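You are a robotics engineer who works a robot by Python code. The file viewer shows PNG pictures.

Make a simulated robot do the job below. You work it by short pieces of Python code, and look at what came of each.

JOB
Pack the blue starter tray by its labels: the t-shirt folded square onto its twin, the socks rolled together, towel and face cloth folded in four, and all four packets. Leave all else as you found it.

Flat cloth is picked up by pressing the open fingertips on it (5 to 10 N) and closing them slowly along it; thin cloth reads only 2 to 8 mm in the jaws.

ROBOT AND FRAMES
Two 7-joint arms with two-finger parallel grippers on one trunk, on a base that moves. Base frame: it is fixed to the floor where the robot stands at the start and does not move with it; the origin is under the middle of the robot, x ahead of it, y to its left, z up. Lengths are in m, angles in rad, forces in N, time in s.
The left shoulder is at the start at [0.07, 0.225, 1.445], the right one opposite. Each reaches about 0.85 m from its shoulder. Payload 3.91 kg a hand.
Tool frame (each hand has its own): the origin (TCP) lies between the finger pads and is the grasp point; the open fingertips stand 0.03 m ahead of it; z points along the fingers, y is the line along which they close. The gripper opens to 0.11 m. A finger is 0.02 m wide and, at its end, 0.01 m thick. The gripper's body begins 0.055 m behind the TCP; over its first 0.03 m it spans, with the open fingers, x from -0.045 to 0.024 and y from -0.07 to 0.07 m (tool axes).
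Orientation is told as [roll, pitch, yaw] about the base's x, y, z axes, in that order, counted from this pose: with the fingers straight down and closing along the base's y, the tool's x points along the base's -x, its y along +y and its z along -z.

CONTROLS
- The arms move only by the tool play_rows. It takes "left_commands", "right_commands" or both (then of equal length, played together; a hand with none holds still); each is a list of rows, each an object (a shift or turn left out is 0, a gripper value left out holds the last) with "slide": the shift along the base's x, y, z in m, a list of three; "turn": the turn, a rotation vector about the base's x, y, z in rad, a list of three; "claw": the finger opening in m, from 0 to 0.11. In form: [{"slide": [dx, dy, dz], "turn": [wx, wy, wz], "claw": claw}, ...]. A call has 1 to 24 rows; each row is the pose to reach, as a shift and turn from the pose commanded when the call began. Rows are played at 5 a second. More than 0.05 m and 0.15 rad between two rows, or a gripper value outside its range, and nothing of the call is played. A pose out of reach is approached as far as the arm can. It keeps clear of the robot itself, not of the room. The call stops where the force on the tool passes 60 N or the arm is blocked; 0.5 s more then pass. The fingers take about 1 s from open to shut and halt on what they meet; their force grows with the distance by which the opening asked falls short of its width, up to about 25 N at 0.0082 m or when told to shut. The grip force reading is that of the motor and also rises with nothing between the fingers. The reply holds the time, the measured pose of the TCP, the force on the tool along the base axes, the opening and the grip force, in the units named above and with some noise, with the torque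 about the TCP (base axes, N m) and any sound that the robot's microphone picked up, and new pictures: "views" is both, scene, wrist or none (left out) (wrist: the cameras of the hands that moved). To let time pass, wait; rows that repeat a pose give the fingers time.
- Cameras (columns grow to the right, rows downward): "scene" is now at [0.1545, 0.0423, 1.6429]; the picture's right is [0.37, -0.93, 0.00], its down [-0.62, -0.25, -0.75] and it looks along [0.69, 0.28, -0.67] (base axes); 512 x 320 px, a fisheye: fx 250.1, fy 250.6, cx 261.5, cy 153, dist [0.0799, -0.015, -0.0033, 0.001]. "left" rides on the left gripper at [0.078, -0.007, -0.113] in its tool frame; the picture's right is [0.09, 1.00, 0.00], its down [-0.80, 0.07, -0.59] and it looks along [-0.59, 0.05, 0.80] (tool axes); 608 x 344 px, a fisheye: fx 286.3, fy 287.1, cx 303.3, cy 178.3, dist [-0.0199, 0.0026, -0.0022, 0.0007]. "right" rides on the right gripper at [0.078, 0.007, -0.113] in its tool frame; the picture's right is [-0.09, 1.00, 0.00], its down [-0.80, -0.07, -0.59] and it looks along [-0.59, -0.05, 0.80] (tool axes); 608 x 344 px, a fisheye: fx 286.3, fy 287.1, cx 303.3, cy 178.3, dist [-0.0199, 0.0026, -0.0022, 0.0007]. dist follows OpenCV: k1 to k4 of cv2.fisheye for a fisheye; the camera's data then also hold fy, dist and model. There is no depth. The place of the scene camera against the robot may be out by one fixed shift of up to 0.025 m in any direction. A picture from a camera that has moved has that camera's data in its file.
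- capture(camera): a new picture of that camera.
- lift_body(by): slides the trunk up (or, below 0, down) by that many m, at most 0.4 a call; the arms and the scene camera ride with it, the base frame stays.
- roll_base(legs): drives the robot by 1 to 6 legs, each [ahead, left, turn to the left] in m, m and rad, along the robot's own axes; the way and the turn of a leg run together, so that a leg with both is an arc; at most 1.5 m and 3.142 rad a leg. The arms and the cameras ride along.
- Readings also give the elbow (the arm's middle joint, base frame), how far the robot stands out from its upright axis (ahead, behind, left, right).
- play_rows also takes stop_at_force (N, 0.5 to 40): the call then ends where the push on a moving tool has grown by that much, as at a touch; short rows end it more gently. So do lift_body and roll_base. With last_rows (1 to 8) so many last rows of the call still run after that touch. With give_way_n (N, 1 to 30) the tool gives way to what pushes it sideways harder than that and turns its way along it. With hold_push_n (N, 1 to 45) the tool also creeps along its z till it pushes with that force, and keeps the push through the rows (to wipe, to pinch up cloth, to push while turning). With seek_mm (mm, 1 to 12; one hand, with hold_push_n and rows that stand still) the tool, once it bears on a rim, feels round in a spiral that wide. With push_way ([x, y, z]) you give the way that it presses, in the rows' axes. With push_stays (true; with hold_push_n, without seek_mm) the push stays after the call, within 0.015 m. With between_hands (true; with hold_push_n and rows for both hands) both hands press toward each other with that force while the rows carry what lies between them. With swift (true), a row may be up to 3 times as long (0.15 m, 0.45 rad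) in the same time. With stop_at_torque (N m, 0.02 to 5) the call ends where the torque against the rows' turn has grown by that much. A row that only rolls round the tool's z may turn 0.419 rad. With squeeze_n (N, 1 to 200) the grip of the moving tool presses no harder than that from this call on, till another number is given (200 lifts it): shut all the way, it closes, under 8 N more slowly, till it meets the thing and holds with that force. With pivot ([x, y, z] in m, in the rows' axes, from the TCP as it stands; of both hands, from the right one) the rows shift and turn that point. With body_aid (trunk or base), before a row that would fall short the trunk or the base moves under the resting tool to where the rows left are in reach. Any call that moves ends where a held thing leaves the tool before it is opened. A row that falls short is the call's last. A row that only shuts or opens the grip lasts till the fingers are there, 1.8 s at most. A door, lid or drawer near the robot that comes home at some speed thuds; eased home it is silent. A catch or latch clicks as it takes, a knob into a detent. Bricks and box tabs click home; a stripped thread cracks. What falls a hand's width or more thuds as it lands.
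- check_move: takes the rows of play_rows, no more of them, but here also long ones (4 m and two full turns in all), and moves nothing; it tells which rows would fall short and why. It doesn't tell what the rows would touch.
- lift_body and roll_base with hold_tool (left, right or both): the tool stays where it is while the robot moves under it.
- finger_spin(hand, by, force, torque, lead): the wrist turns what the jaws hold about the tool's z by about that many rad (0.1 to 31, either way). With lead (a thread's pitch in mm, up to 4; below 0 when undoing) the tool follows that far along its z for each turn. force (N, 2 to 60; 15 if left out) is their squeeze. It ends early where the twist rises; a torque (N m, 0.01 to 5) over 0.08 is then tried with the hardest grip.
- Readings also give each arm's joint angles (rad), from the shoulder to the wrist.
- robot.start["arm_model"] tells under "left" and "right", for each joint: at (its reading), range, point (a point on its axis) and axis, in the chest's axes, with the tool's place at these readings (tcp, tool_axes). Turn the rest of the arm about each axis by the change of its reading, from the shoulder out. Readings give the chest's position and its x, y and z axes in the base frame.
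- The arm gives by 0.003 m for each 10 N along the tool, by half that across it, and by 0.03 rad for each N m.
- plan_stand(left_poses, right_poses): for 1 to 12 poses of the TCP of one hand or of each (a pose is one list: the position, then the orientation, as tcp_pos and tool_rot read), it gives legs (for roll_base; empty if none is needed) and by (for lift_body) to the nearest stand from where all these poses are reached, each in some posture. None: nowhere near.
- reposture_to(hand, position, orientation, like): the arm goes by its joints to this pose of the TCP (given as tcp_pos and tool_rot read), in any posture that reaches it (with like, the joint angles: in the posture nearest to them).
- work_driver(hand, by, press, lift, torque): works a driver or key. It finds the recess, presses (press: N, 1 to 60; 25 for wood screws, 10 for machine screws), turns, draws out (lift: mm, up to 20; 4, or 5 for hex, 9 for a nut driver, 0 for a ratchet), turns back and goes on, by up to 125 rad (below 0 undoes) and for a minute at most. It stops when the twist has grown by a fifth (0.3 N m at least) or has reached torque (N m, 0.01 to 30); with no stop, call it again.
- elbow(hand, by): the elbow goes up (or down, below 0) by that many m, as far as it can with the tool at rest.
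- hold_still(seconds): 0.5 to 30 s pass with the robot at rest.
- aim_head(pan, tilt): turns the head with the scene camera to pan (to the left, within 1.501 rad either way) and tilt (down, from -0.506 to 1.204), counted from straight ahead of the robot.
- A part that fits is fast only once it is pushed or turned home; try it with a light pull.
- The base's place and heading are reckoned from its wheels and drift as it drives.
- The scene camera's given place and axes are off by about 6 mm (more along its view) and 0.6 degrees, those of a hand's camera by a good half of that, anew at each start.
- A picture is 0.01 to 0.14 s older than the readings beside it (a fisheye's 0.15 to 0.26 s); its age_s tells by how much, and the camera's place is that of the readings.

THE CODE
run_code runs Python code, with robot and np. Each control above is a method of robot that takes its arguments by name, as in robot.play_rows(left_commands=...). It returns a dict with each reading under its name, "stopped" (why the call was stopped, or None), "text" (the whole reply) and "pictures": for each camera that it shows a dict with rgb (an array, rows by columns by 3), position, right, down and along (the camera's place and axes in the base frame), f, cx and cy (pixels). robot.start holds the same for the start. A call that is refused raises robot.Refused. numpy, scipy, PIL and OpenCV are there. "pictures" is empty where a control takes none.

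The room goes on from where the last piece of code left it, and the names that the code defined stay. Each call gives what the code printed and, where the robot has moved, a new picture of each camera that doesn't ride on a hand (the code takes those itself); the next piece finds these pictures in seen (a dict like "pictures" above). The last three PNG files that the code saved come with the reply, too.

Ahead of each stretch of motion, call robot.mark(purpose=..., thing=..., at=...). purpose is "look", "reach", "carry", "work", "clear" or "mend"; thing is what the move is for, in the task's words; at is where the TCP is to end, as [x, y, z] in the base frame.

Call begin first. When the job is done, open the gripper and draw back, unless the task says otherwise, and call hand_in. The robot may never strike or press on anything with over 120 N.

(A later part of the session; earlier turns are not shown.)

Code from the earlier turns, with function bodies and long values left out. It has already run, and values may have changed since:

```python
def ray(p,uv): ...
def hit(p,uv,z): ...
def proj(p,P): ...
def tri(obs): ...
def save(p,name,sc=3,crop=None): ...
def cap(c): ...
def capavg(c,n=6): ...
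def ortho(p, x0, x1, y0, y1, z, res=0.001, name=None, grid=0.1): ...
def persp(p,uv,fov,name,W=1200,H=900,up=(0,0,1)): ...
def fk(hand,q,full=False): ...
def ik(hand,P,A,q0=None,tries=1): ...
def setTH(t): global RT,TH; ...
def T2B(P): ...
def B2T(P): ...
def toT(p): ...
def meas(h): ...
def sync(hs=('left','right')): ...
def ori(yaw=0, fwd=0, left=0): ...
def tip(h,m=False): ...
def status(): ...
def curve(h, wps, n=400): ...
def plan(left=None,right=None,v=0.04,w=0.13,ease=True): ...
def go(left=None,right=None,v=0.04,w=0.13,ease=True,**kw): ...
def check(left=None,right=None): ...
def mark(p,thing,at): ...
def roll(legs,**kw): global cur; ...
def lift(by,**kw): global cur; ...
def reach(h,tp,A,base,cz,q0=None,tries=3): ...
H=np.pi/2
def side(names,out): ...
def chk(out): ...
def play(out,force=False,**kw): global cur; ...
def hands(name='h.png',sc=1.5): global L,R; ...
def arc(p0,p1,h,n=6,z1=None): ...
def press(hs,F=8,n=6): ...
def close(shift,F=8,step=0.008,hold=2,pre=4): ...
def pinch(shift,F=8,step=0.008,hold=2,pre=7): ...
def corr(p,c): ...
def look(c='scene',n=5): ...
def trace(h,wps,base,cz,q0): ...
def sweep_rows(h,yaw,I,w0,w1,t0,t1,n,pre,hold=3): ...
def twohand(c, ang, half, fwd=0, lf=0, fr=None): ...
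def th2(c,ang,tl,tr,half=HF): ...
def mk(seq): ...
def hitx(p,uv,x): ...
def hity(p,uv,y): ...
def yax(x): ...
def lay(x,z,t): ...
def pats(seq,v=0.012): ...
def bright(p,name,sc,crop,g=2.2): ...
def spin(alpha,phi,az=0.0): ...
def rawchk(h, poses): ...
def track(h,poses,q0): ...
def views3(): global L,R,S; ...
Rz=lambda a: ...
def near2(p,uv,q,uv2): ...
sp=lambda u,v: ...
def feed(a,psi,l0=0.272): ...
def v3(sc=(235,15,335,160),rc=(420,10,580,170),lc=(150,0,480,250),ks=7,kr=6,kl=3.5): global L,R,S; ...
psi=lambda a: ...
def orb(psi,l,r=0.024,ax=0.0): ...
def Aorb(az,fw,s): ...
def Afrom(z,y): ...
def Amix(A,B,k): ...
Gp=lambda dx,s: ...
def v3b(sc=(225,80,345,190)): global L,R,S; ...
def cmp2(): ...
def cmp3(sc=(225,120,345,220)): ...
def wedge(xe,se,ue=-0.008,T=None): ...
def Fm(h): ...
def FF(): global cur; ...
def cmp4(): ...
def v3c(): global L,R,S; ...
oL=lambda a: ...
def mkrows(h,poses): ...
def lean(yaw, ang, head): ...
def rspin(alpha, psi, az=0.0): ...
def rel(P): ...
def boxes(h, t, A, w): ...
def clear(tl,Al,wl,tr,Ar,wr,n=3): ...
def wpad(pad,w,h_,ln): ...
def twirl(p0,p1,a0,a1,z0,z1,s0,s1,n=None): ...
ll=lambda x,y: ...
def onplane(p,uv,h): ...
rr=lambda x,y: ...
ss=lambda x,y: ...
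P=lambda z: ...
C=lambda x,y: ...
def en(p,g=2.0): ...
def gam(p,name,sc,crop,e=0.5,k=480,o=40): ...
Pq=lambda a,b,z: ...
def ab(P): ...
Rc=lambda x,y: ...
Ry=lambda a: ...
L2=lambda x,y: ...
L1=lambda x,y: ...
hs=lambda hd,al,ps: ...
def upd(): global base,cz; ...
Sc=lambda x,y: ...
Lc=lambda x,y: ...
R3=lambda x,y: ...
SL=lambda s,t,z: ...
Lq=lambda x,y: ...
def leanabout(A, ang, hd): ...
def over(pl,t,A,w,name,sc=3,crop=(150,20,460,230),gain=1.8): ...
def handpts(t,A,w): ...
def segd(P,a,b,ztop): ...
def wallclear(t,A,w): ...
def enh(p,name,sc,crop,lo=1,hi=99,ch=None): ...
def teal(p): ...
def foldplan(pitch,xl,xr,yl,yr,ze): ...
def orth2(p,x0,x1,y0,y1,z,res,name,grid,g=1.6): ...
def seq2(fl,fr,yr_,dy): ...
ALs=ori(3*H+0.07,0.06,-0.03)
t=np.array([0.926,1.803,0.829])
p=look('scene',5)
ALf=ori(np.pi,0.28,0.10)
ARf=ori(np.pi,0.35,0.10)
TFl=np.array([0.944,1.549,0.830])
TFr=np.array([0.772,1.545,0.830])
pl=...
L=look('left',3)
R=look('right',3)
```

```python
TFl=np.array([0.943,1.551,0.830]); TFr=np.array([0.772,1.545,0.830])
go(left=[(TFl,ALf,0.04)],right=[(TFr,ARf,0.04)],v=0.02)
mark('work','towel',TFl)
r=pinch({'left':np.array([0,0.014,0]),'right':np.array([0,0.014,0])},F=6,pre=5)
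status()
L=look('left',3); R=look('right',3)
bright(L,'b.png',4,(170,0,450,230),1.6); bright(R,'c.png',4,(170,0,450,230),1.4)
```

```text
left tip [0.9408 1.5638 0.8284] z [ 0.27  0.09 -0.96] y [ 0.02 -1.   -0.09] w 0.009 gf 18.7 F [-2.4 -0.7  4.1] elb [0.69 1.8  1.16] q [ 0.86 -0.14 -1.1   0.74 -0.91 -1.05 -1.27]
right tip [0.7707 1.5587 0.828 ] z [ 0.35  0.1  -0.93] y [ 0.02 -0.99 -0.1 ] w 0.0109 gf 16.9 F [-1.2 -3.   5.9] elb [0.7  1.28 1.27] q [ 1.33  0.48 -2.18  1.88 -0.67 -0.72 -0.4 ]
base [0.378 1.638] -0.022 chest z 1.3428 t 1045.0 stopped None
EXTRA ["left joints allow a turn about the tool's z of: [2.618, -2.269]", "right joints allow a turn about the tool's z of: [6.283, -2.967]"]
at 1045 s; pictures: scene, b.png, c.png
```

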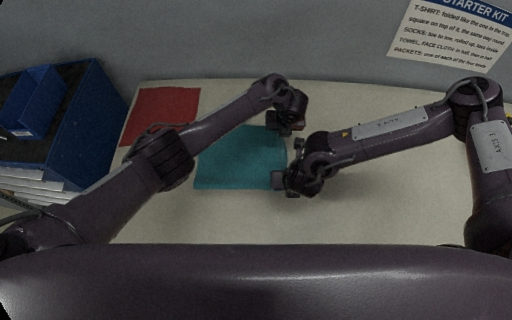

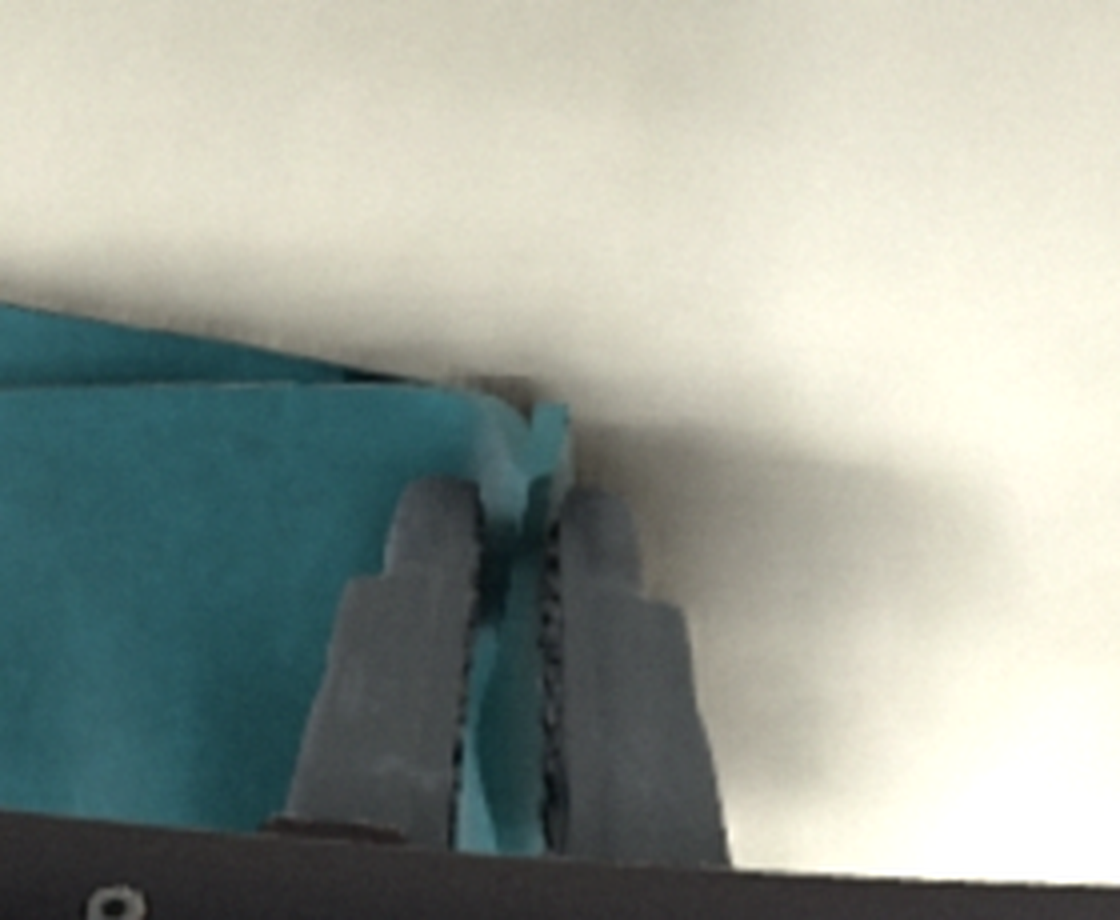

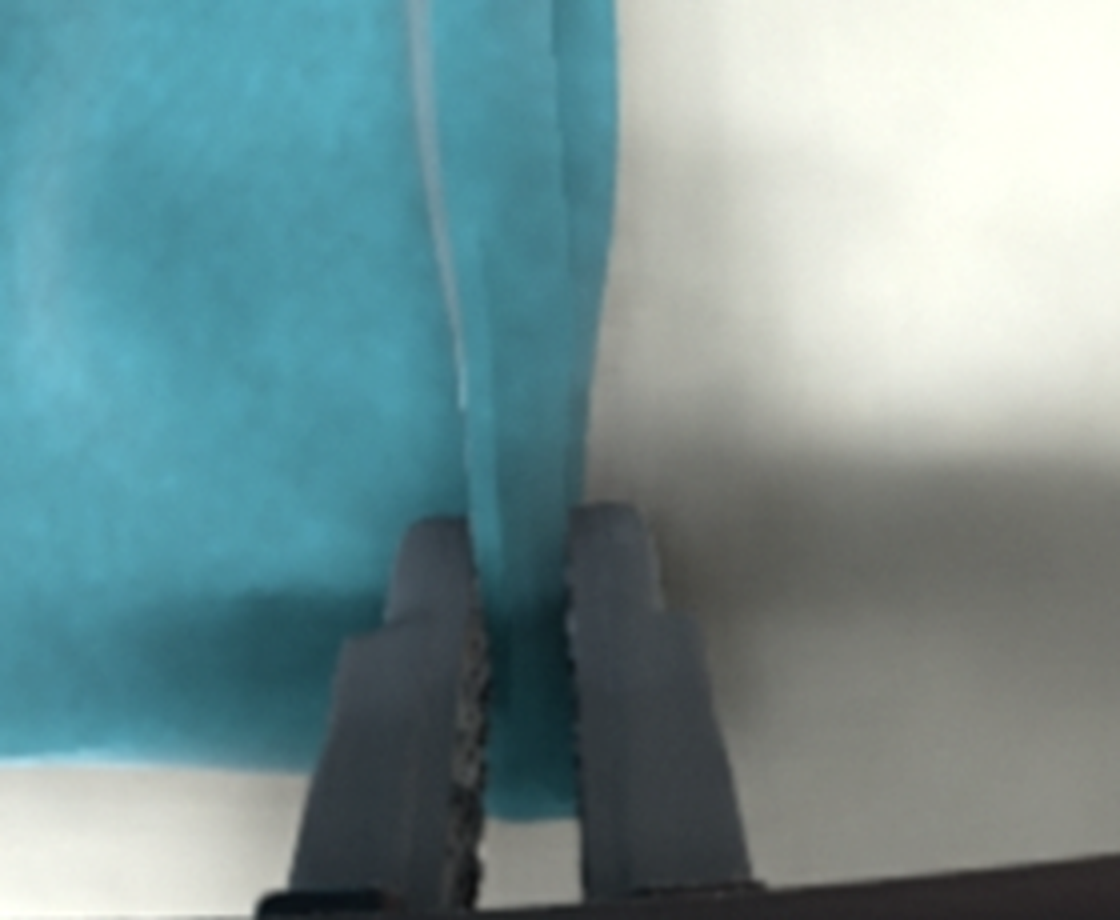

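```python
sync()
tl=tip('left'); tr=tip('right')
mark('work','towel',np.array([0.945,1.80,0.845]))
A1=ori(np.pi,0.28,0.05); A2=ori(np.pi,0.35,0.05)
pl=plan(left=[(tl+[0,0.008,0.03],A1,None),(np.array([0.942,1.595,0.905]),A1,None),(np.array([0.943,1.63,0.935]),A1,None)],
        right=[(tr+[0,0.008,0.03],A2,None),(np.array([0.772,1.59,0.905]),A2,None),(np.array([0.773,1.626,0.935]),A2,None)],v=0.022)
print(chk(pl)); play(pl); status()
p=look('scene',4); L=look('left',3); R=look('right',3)
bright(L,'b.png',2,None,1.5); bright(R,'c.png',2,None,1.3); bright(p,'a.png',5,(150,80,370,220),1.4)
```

```text
every row is in reach
left tip [0.9435 1.6317 0.933 ] z [ 0.28  0.06 -0.96] y [ 0.01 -1.   -0.06] w 0.0086 gf 18.2 F [-1.8  0.8  0.7] elb [0.65 1.82 1.12] q [ 0.65 -0.09 -0.45  1.18 -1.44 -1.54 -1.23]
right tip [0.7723 1.6271 0.9332] z [ 0.34  0.05 -0.94] y [ 0.01 -1.   -0.05] w 0.0101 gf 15.3 F [-0.2 -2.  -0.4] elb [0.73 1.34 1.3 ] q [ 1.44  0.26 -1.89  1.95 -1.26 -0.6   0.07]
base [0.378 1.638] -0.022 chest z 1.3425 t 1047.4 stopped None
EXTRA ["left joints allow a turn about the tool's z of: [1.745, -3.142]", "right joints allow a turn about the tool's z of: [2.967, -3.491]"]
at 1047 s; pictures: scene, b.png, c.png, a.png
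```

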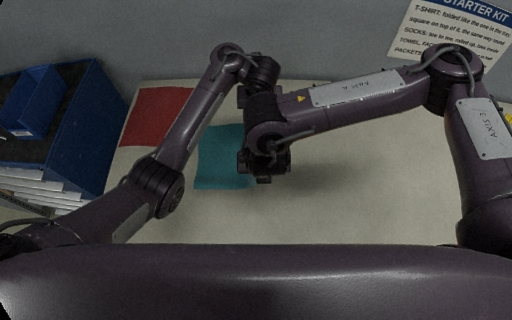

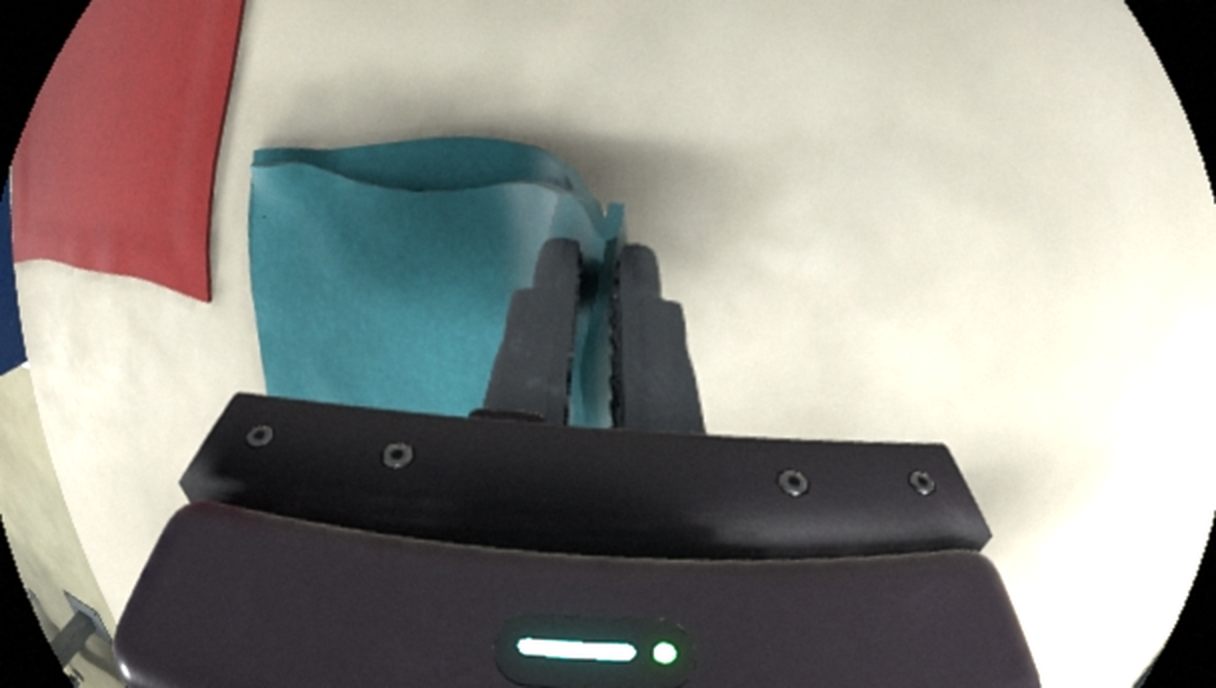

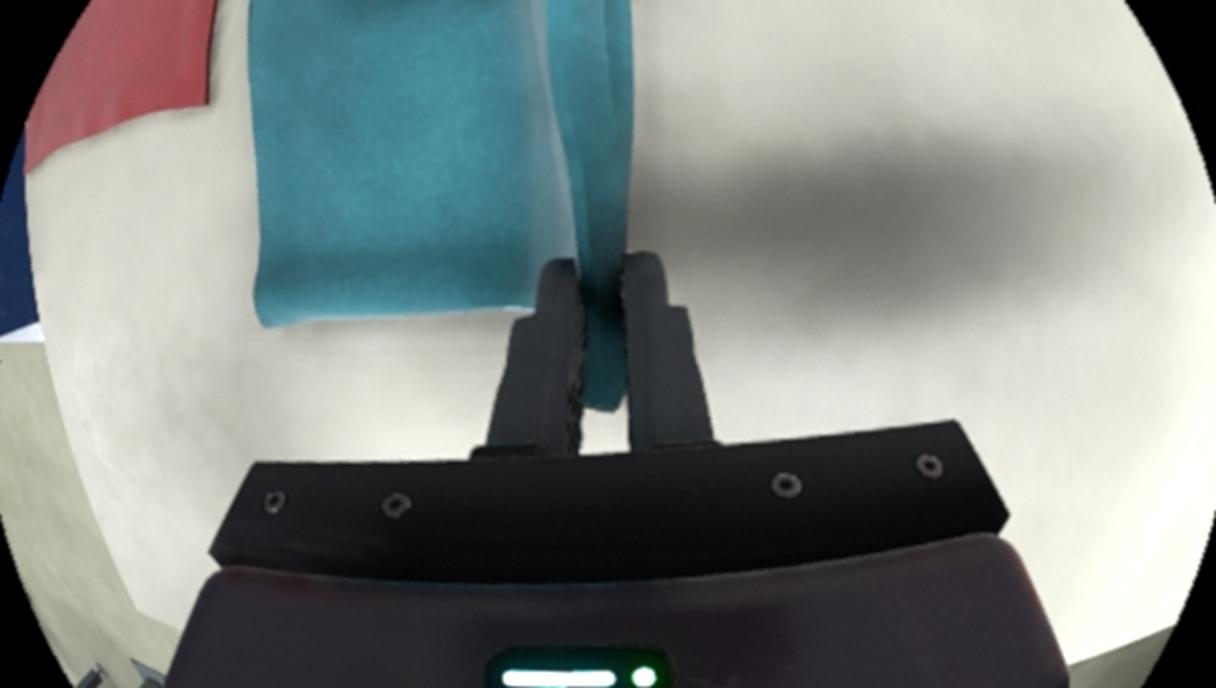

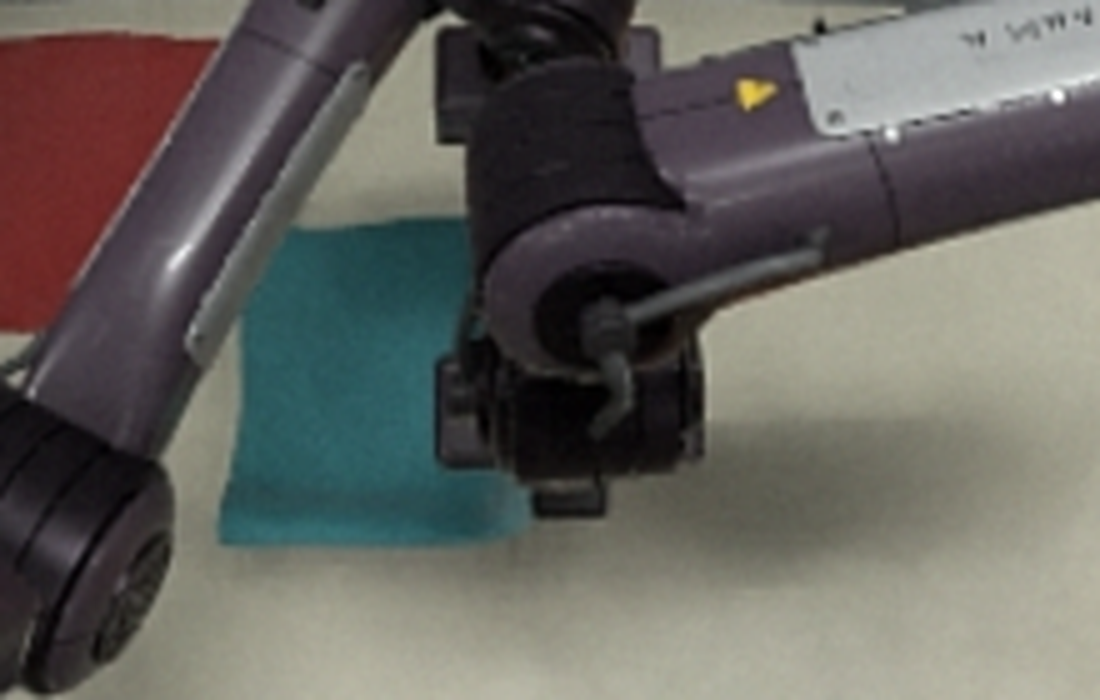

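```python
roll([[0,0.088,0]]); upd(); sync(); status()
L=look('left',3); R=look('right',3)
orth2(L,0.80,1.04,1.62,1.90,0.825,0.0004,'a.png',0.02); orth2(R,0.70,0.94,1.62,1.90,0.825,0.0004,'b.png',0.02,1.3)
def land(yl,yr,xl,xr,ze,lt):
    tl=tip('left'); tr=tip('right'); Lw=[];Rw=[]
    for s,z in ((0.5,0.90),(0.85,0.862),(1,ze)):
        Lw.append((np.array([tl[0]+s*(xl-tl[0]),tl[1]+s*(yl-tl[1]),z]),ori(np.pi,0.28,0.05+s*(lt-0.05)),None))
        Rw.append((np.array([tr[0]+s*(xr-tr[0]),tr[1]+s*(yr-tr[1]),z]),ori(np.pi,0.35,0.05+s*(lt-0.05)),None))
    return plan(left=Lw,right=Rw,v=0.02)
for lt in (-0.4,-0.3,-0.2,-0.1): print(lt,chk(land(1.81,1.81,0.95,0.78,0.845,lt))[:260])
```

```text
left tip [0.946  1.7218 0.9333] z [ 0.28  0.05 -0.96] y [ 0.01 -1.   -0.05] w 0.0086 gf 17.8 F [-3.7  1.4  0.6] elb [0.65 1.91 1.12] q [ 0.65 -0.09 -0.45  1.18 -1.44 -1.55 -1.23]
right tip [0.775  1.7175 0.9331] z [ 0.34  0.05 -0.94] y [ 0.01 -1.   -0.05] w 0.0101 gf 15.8 F [-0.9  0.2 -0.1] elb [0.74 1.43 1.3 ] q [ 1.44  0.26 -1.89  1.95 -1.26 -0.6   0.07]
base [0.38  1.727] -0.027 chest z 1.3425 t 1049.1 stopped None
-0.4 right hand would fall short: row 7, 8, 9 (row 7: the arm would meet the robot's body; short by 0.018 m and 0.052 rad; no clear posture reaches the last pose from here; it does with the base 0.071 m ahead and 0.071 to the left; it does with the tool turned by [
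-0.3 right hand would fall short: row 7, 8 (row 7: the arm would meet the robot's body; short by 0.02 m and 0.052 rad; another posture of the arm reaches the last pose; with body_aid the robot looks for a place from which the rows are in reach)
-0.2 every row is in reach
-0.1 every row is in reach
at 1049 s; pictures: scene, a.png, b.png
```

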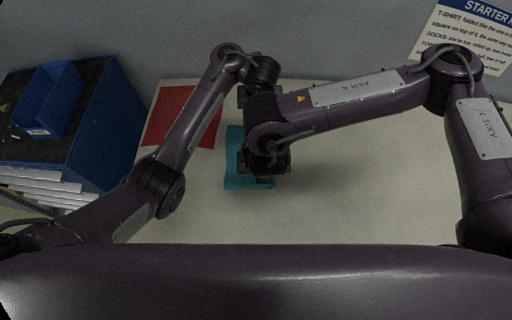

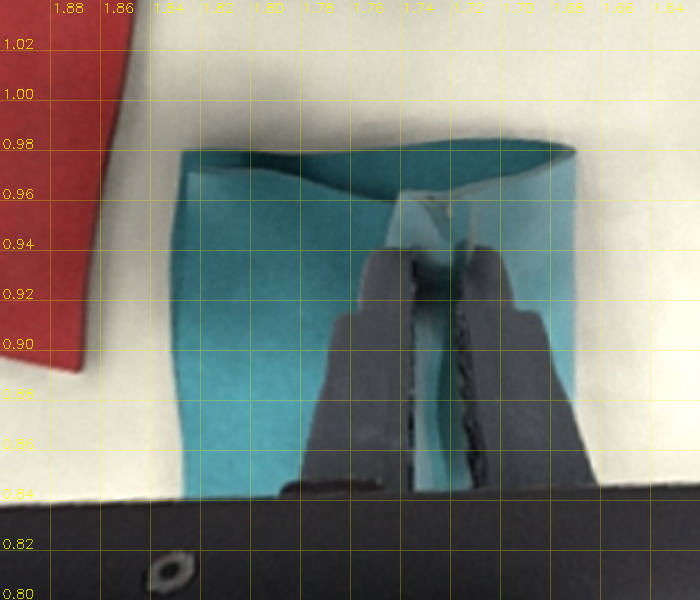

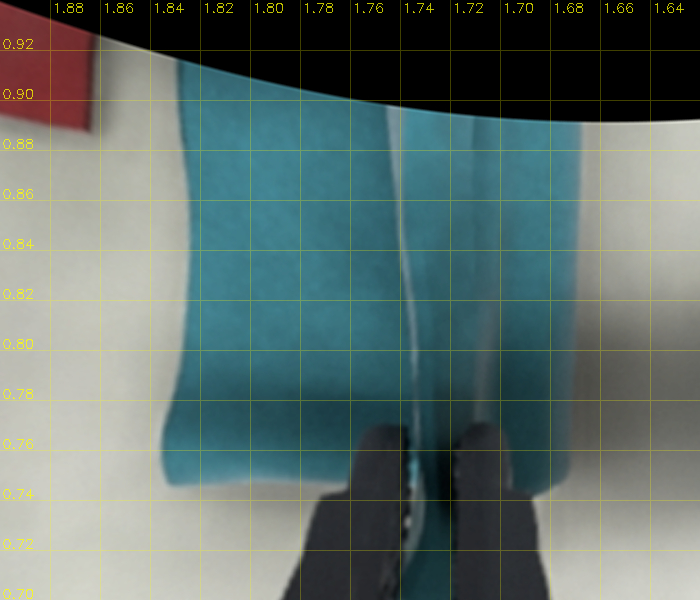

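```python
pl=land(1.783,1.783,0.953,0.783,0.850,-0.2)
play(pl); status()
p=look('scene',4); L=look('left',3); R=look('right',3)
orth2(L,0.80,1.04,1.62,1.90,0.83,0.0004,'a.png',0.02); orth2(R,0.70,0.94,1.62,1.90,0.83,0.0004,'b.png',0.02,1.3); bright(L,'c.png',2,None,1.5)
```

```text
left tip [0.9525 1.7824 0.8501] z [ 0.28 -0.2  -0.94] y [-0.03 -0.98  0.2 ] w 0.0082 gf 18.8 F [-4.2  1.1  2.4] elb [0.62 2.01 1.09] q [ 0.5   0.26 -0.56  1.29 -1.   -0.97 -1.61]
right tip [0.7824 1.7817 0.8501] z [ 0.34 -0.19 -0.92] y [-0.03 -0.98  0.2 ] w 0.0101 gf 16.1 F [-0.8 -0.7  0.5] elb [0.72 1.59 1.26] q [ 1.31 -0.27 -2.08  1.33 -1.32 -0.49  0.11]
base [0.38  1.727] -0.029 chest z 1.3429 t 1051.8 stopped None
EXTRA ["left joints allow a turn about the tool's z of: [2.793, -1.571]", "right joints allow a turn about the tool's z of: [2.967, -0.873]"]
at 1052 s; pictures: scene, a.png, b.png, c.png
```

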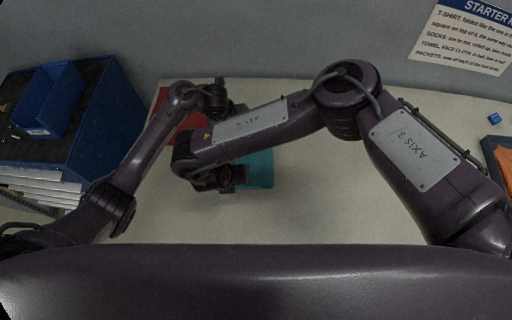

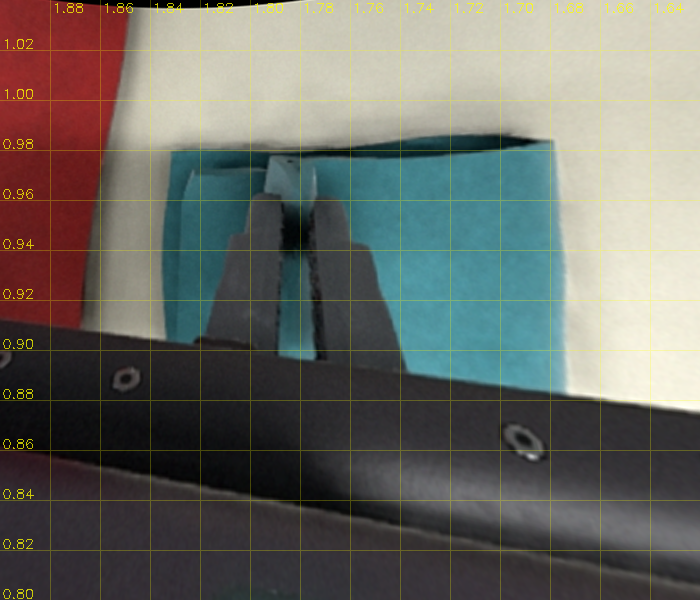

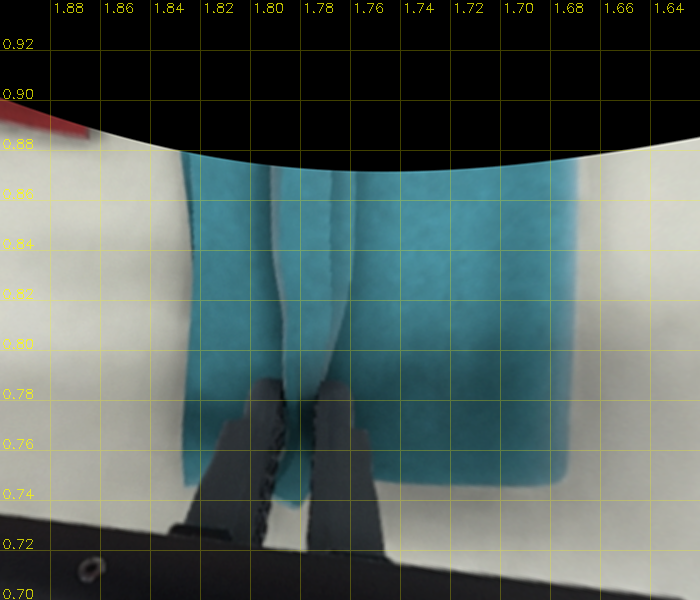

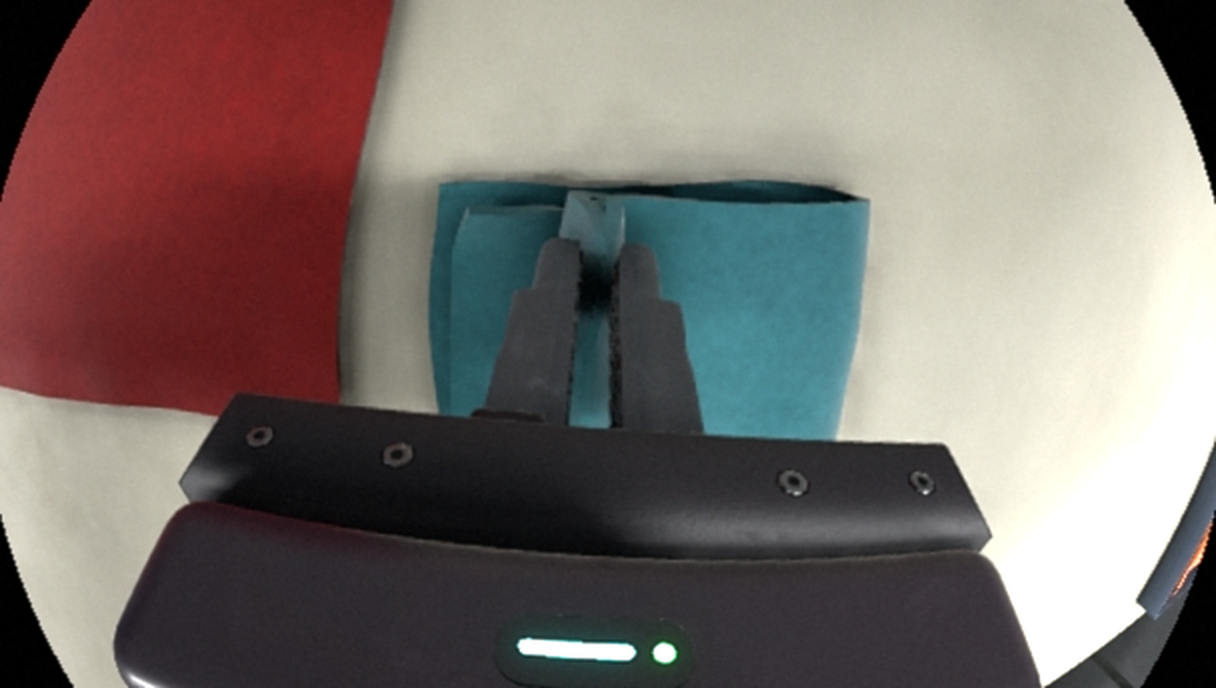

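```python
A1=ori(np.pi,0.28,-0.2); A2=ori(np.pi,0.35,-0.2)
tl=np.array([0.954,1.790,0.846]); tr=np.array([0.784,1.787,0.849])
go(left=[(tl,A1,None)],right=[(tr,A2,None)],v=0.008)
B1=ori(np.pi,0.28,-0.1); B2=ori(np.pi,0.35,-0.1)
mark('clear','towel',tl+[0,0.035,0.04])
pl=plan(left=[(tl+[0,0.009,0.001],A1,0.026),(tl+[0,0.022,0.004],B1,0.048),(tl+[0,0.034,0.018],B1,0.05),(tl+[0,0.034,0.04],B1,0.05)],
        right=[(tr+[0,0.009,0.001],A2,0.027),(tr+[0,0.022,0.004],B2,0.048),(tr+[0,0.034,0.018],B2,0.05),(tr+[0,0.034,0.04],B2,0.05)],v=0.007)
print(chk(pl),len(pl['left']))
play(pl); status()
p=look('scene',4); L=look('left',3); R=look('right',3)
bright(L,'b.png',2,None,1.5); bright(R,'c.png',2,None,1.3); orth2(L,0.80,1.04,1.62,1.90,0.83,0.0004,'a.png',0.02)
```

```text
every row is in reach 10
left tip [0.954  1.823  0.8854] z [ 0.27 -0.1  -0.96] y [-0.02 -0.99  0.1 ] w 0.0511 gf 0.0 F [-0.9  0.7  1.9] elb [0.62 2.02 1.1 ] q [ 0.52  0.27 -0.45  1.36 -1.24 -1.12 -1.48]
right tip [0.7841 1.8201 0.8889] z [ 0.34 -0.1  -0.93] y [-0.02 -0.99  0.1 ] w 0.0511 gf 0.0 F [-1.5 -2.   0.2] elb [0.73 1.59 1.28] q [ 1.37 -0.27 -1.98  1.39 -1.33 -0.47  0.12]
base [0.38  1.727] -0.029 chest z 1.3425 t 1055.3 stopped None
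EXTRA ["left joints allow a turn about the tool's z of: [2.793, -1.745]", "right joints allow a turn about the tool's z of: [2.967, -1.047]"]
at 1055 s; pictures: scene, b.png, c.png, a.png
```

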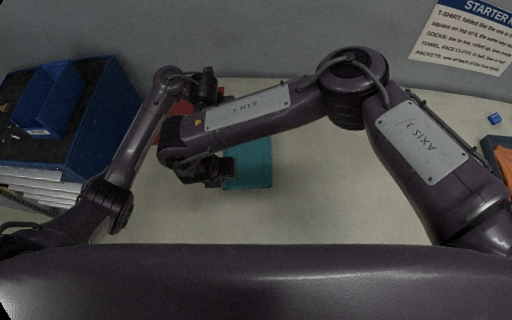

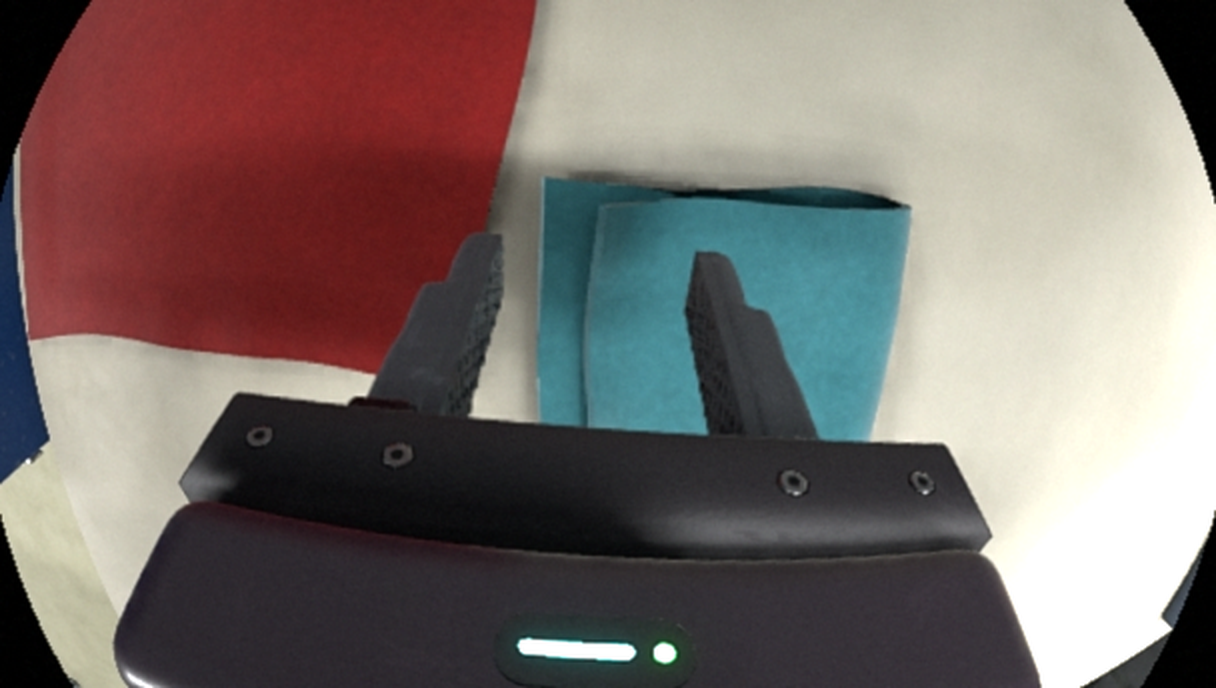

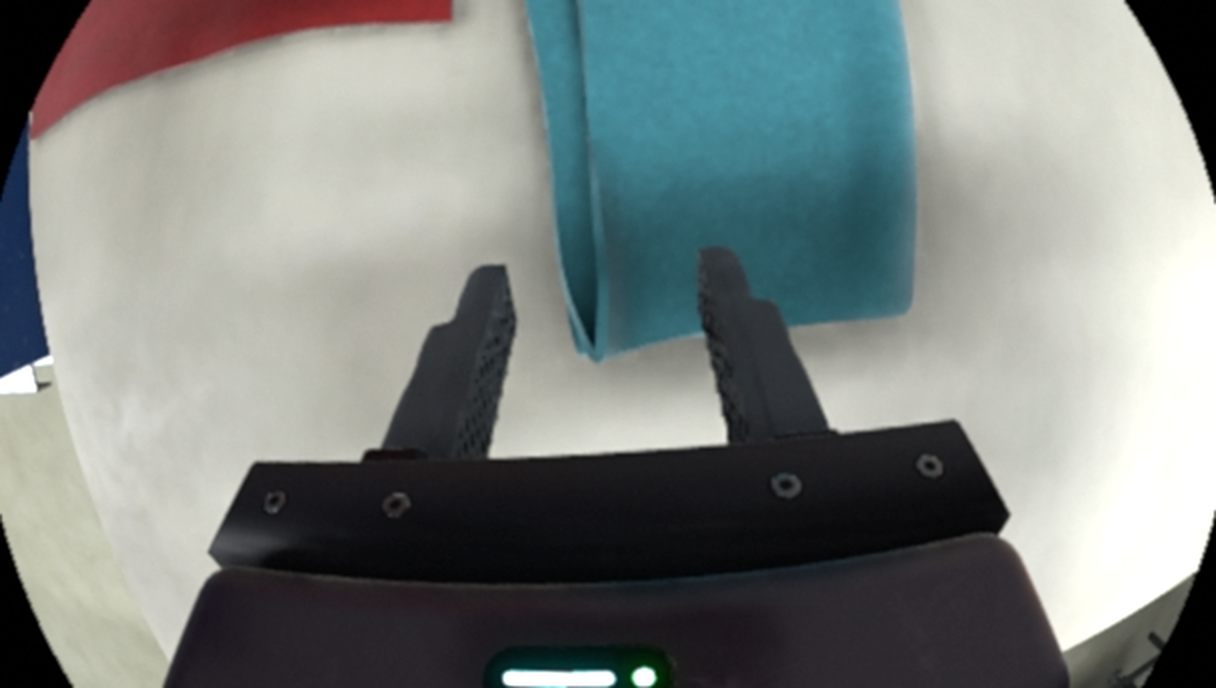

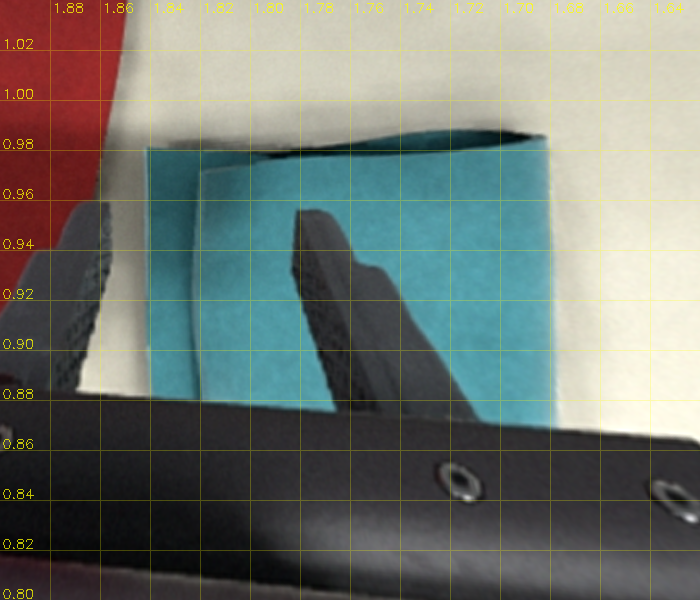

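```python
for fl,fr,lt in [(0.0,0.05,-0.33),(0.1,0.15,-0.33),(0.2,0.25,-0.33),(0.0,0.05,-0.27),(0.1,0.15,-0.27),(0.1,0.15,-0.22)]:
    A1=ori(np.pi,fl,lt); A2=ori(np.pi,fr,lt)
    a=np.array([0.948,1.821,0.83]); b=np.array([0.79,1.812,0.83])
    pl=plan(left=[(a+[0,0,0.03],A1,None),(a,A1,None),(a+[0,-0.012,0],A1,None)],right=[(b+[0,0,0.03],A2,None),(b,A2,None),(b+[0,-0.012,0],A2,None)],v=0.03)
    print(fl,fr,lt,clear(a,A1,0.05,b,A2,0.05,1),chk(pl)[:200])
orth2(R,0.70,0.94,1.62,1.90,0.835,0.0004,'b.png',0.02,1.3)
```

```text
0.0 0.05 -0.33 [(0.02, 'Lbody', 'Rcam')] right hand would fall short: row 3, 4, 5, 6 (row 3: the arm would meet the robot's body; short by 0.009 m and 0.087 rad; no clear posture reaches the last pose from here; it does with the base 0.1 m a
0.1 0.15 -0.33 [(0.024, 'Lwrist', 'Rcam')] right hand would fall short: row 2, 3, 4, 5 (row 2: the arm would meet the robot's body; short by 0.003 m and 0.035 rad; no clear posture reaches the last pose from here; it does with the base 0.1 m a
0.2 0.25 -0.33 [(0.022, 'Lwrist', 'Rcam')] right hand would fall short: row 2, 3, 4, 5 (row 2: the arm would meet the robot's body; short by 0.006 m and 0.052 rad; the last pose is in reach with the trunk moved by -0.05 m; with body_aid the ro
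0.0 0.05 -0.27 [(0.02, 'Lbody', 'Rcam')] right hand would fall short: row 4, 5, 6 (row 4: the arm would meet the robot's body; short by 0.018 m and 0.105 rad; the last pose is in reach with the trunk moved by -0.2 m; with body_aid the robot 
0.1 0.15 -0.27 [(0.024, 'Lwrist', 'Rcam')] right hand would fall short: row 3, 4, 5 (row 3: the arm would meet the robot's body; short by 0.015 m and 0.087 rad; the last pose is in reach with the trunk moved by -0.15 m; with body_aid the robot
0.1 0.15 -0.22 [(0.024, 'Lwrist', 'Rcam')] right hand would fall short: row 4 (row 4: the arm would meet the robot's body; short by 0.012 m and 0.0 rad; another posture of the arm reaches the last pose; with body_aid the robot looks for a plac
at 1055 s; pictures: scene, b.png
```

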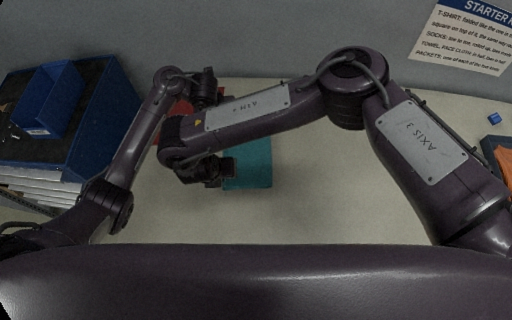

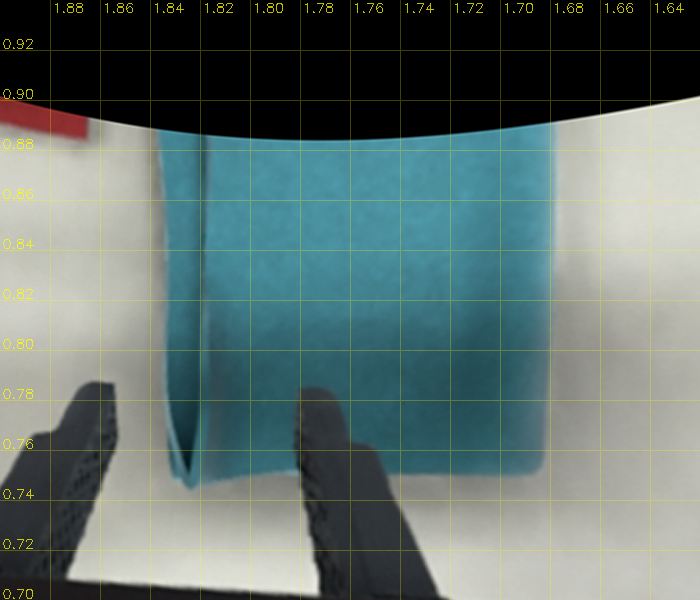

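```python
mark('reach','towel',np.array([0.948,1.821,0.83]))
lift(-0.055,hold_tool='both'); upd(); sync(); status()
for fl,fr,lt in [(0.1,0.15,-0.33),(0.15,0.2,-0.33),(0.2,0.25,-0.33),(0.1,0.15,-0.27),(0.2,0.25,-0.27),(0.15,0.2,-0.22)]:
    A1=ori(np.pi,fl,lt); A2=ori(np.pi,fr,lt)
    a=np.array([0.948,1.821,0.83]); b=np.array([0.786,1.812,0.83])
    pl=plan(left=[(a+[0,0,0.03],A1,None),(a,A1,None),(a+[0,-0.012,0],A1,None)],right=[(b+[0,0,0.03],A2,None),(b,A2,None),(b+[0,-0.012,0],A2,None)],v=0.03)
    print(fl,fr,lt,chk(pl)[:200])
```

```text
left tip [0.9546 1.8233 0.8859] z [ 0.28 -0.1  -0.96] y [-0.02 -0.99  0.1 ] w 0.0511 gf 0.0 F [-1.3  1.5 -0.3] elb [0.67 2.05 1.1 ] q [ 0.77  0.42 -0.74  1.42 -1.47 -0.87 -1.03]
right tip [0.7837 1.8198 0.8896] z [ 0.34 -0.1  -0.93] y [-0.02 -0.99  0.1 ] w 0.0511 gf 0.1 F [-0.8 -0.2  0. ] elb [0.73 1.58 1.25] q [ 1.47 -0.24 -1.88  1.5  -1.44 -0.41  0.19]
base [0.38  1.727] -0.029 chest z 1.2886 t 1059.5 stopped None
0.1 0.15 -0.33 right hand would fall short: row 3, 4, 5 (row 3: the arm would meet the robot's body; short by 0.017 m and 0.122 rad; the last pose is in reach with the trunk moved by -0.05 m; with body_aid the robot
0.15 0.2 -0.33 right hand would fall short: row 3, 4, 5 (row 3: the arm would meet the robot's body; short by 0.018 m and 0.105 rad; another posture of the arm reaches the last pose; with body_aid the robot looks fo
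0.2 0.25 -0.33 right hand would fall short: row 3, 4, 5 (row 3: the arm would meet the robot's body; short by 0.021 m and 0.105 rad; another posture of the arm reaches the last pose; with body_aid the robot looks fo
0.1 0.15 -0.27 right hand would fall short: row 3, 4 (row 3: the arm would meet the robot's body; short by 0.009 m and 0.052 rad; another posture of the arm reaches the last pose; with body_aid the robot looks for a
0.2 0.25 -0.27 right hand would fall short: row 2, 3 (row 2: the arm would meet the robot's body; short by 0.007 m and 0.035 rad; another posture of the arm reaches the last pose; with body_aid the robot looks for a
0.15 0.2 -0.22 every row is in reach
at 1060 s; pictures: scene
```

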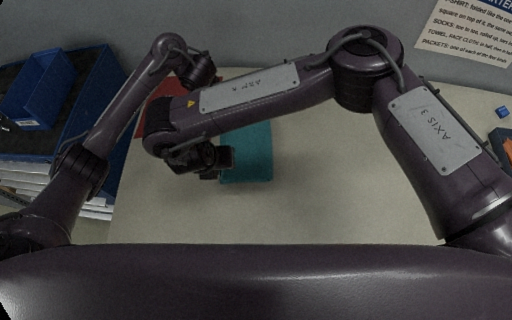

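```python
A1=ori(np.pi,0.15,-0.32); A2=ori(np.pi,0.2,-0.22)
a=np.array([0.946,1.819,0.836]); b=np.array([0.786,1.812,0.836])
print(clear(a,A1,0.054,b,A2,0.054,2))
pl=plan(left=[(a+[0,0,0.025],A1,0.054),(a,A1,0.054)],right=[(b+[0,0,0.025],A2,0.054),(b,A2,0.054)],v=0.02)
print(chk(pl))
P,_=handpts(a,A1,0.054); print(P[:,2].min()); P,_=handpts(b,A2,0.054); print(P[:,2].min())
play(pl); status()
L=look('left',3); R=look('right',3)
bright(L,'b.png',4,(170,0,450,230),1.6); bright(R,'c.png',4,(170,0,450,230),1.4)
```

```text
[(0.025, 'Lwrist', 'Rcam'), (0.031, 'Lbody', 'Rcam')]
every row is in reach
0.8227890683383456
0.8258116707275923
left tip [0.9456 1.8192 0.8354] z [ 0.15 -0.31 -0.94] y [-0.02 -0.95  0.31] w 0.0542 gf 0.0 F [0.3 0.6 1.9] elb [0.66 2.07 1.1 ] q [ 0.77  0.5  -0.84  1.3  -1.26 -0.51 -1.19]
right tip [0.786  1.8122 0.8353] z [ 0.2  -0.21 -0.96] y [-0.02 -0.98  0.21] w 0.0538 gf 0.0 F [ 0.4 -0.2  0.4] elb [0.72 1.61 1.24] q [ 1.41 -0.35 -2.01  1.22 -1.38 -0.22  0.03]
base [0.38  1.727] -0.029 chest z 1.2872 t 1061.1 stopped None
EXTRA ["left joints allow a turn about the tool's z of: [2.618, -4.887]", "right joints allow a turn about the tool's z of: [2.967, -0.175]"]
at 1061 s; pictures: scene, b.png, c.png
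```

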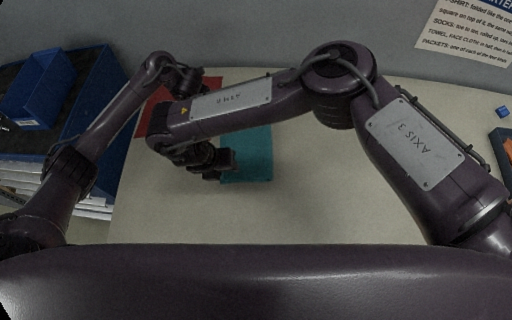

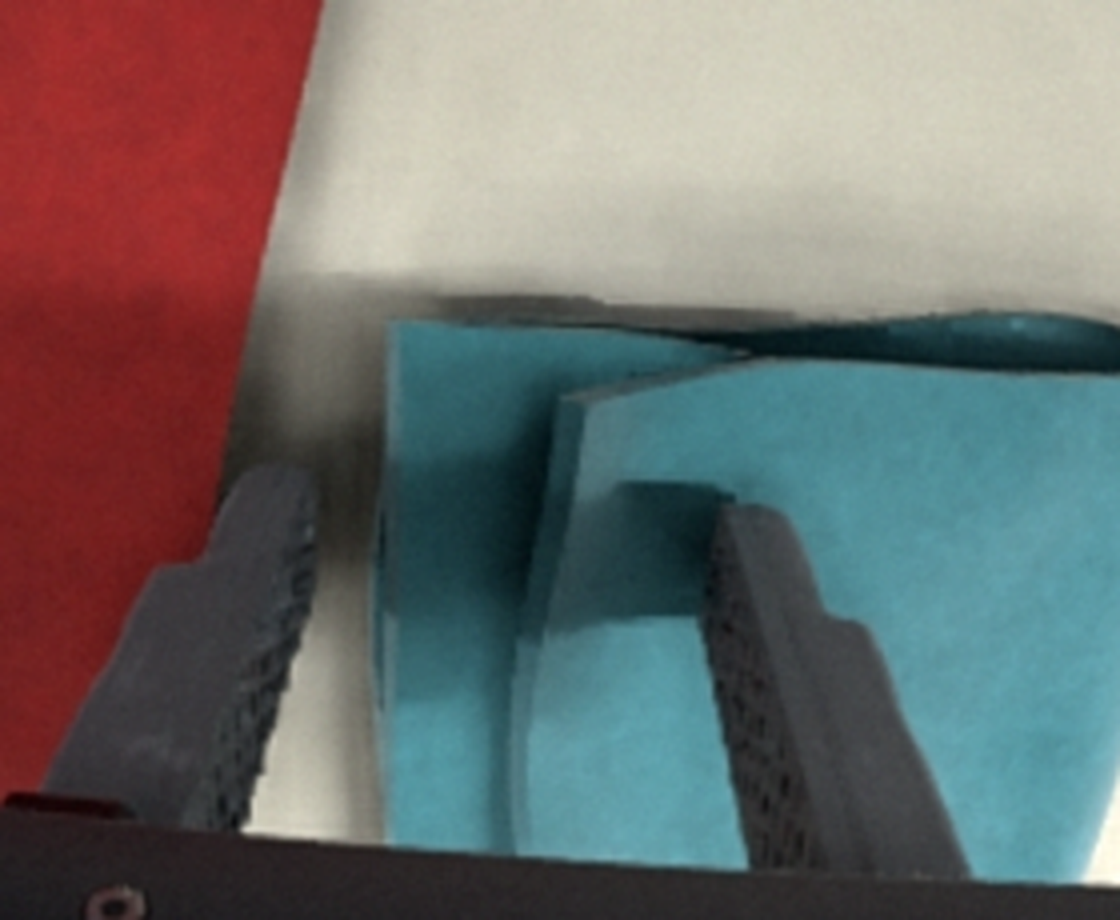

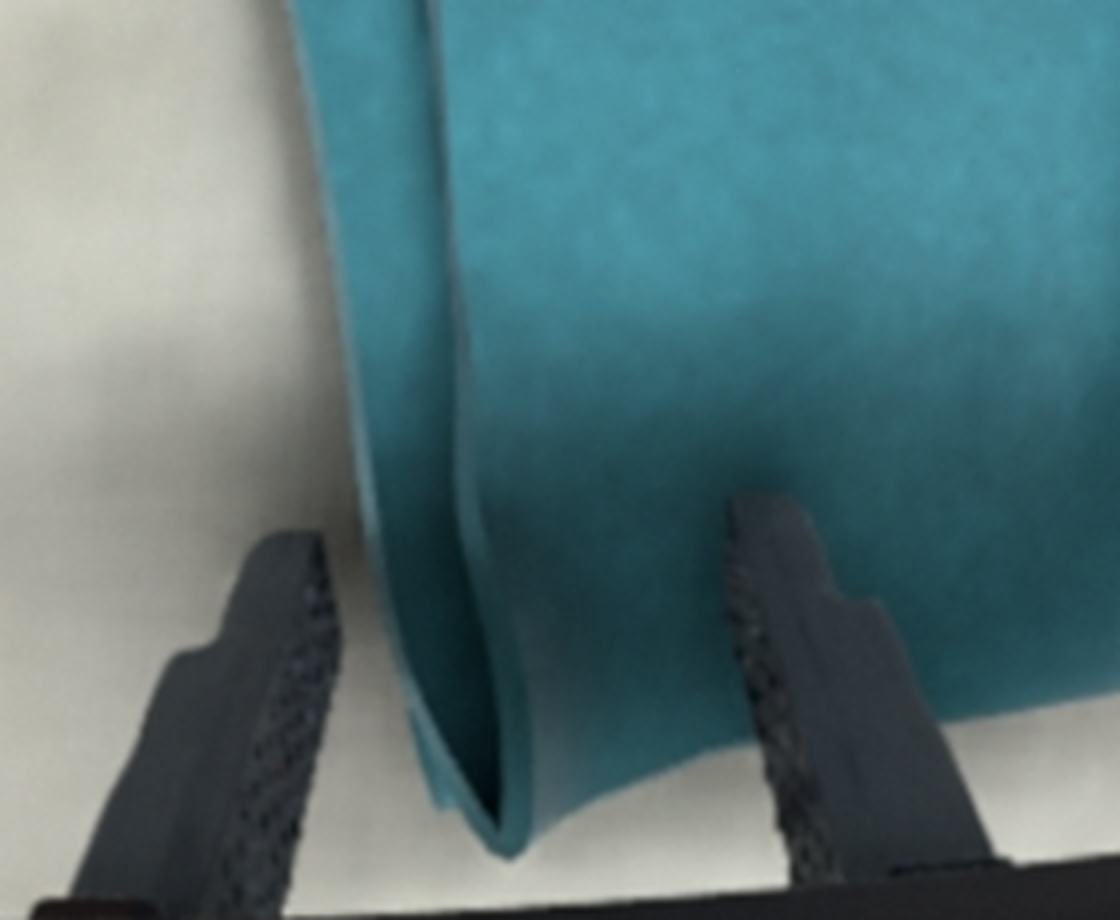

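```python
a=np.array([0.946,1.8115,0.837]); b=np.array([0.786,1.809,0.835])
P,_=handpts(a,A1,0.07); print(P[:,2].min()); P,_=handpts(b,A2,0.06); print(P[:,2].min())
go(left=[(a,A1,0.07)],right=[(b,A2,0.06)],v=0.006)
mark('work','towel',a)
r=pinch({'left':np.array([0,-0.023,0]),'right':np.array([0,-0.018,0])},F=7,pre=5)
status()
L=look('left',3); R=look('right',3)
bright(L,'b.png',4,(170,0,450,230),1.6); bright(R,'c.png',4,(170,0,450,230),1.4)
```

```text
0.8212820271927685
0.8241613518378642
left tip [0.9453 1.7893 0.83  ] z [ 0.15 -0.31 -0.94] y [-0.02 -0.95  0.31] w 0.0152 gf 16.3 F [-1.   1.7  8.5] elb [0.67 2.05 1.1 ] q [ 0.79  0.44 -0.88  1.25 -1.23 -0.54 -1.18]
right tip [0.7865 1.7925 0.832 ] z [ 0.2  -0.21 -0.96] y [-0.02 -0.98  0.21] w 0.0129 gf 16.4 F [-0.3  3.   6.9] elb [0.73 1.59 1.24] q [ 1.41 -0.29 -2.02  1.3  -1.37 -0.24  0.04]
base [0.38  1.727] -0.027 chest z 1.2872 t 1065.6 stopped None
EXTRA ["left joints allow a turn about the tool's z of: [2.618, -4.189]", "right joints allow a turn about the tool's z of: [2.967, -1.047]"]
at 1066 s; pictures: scene, b.png, c.png
```

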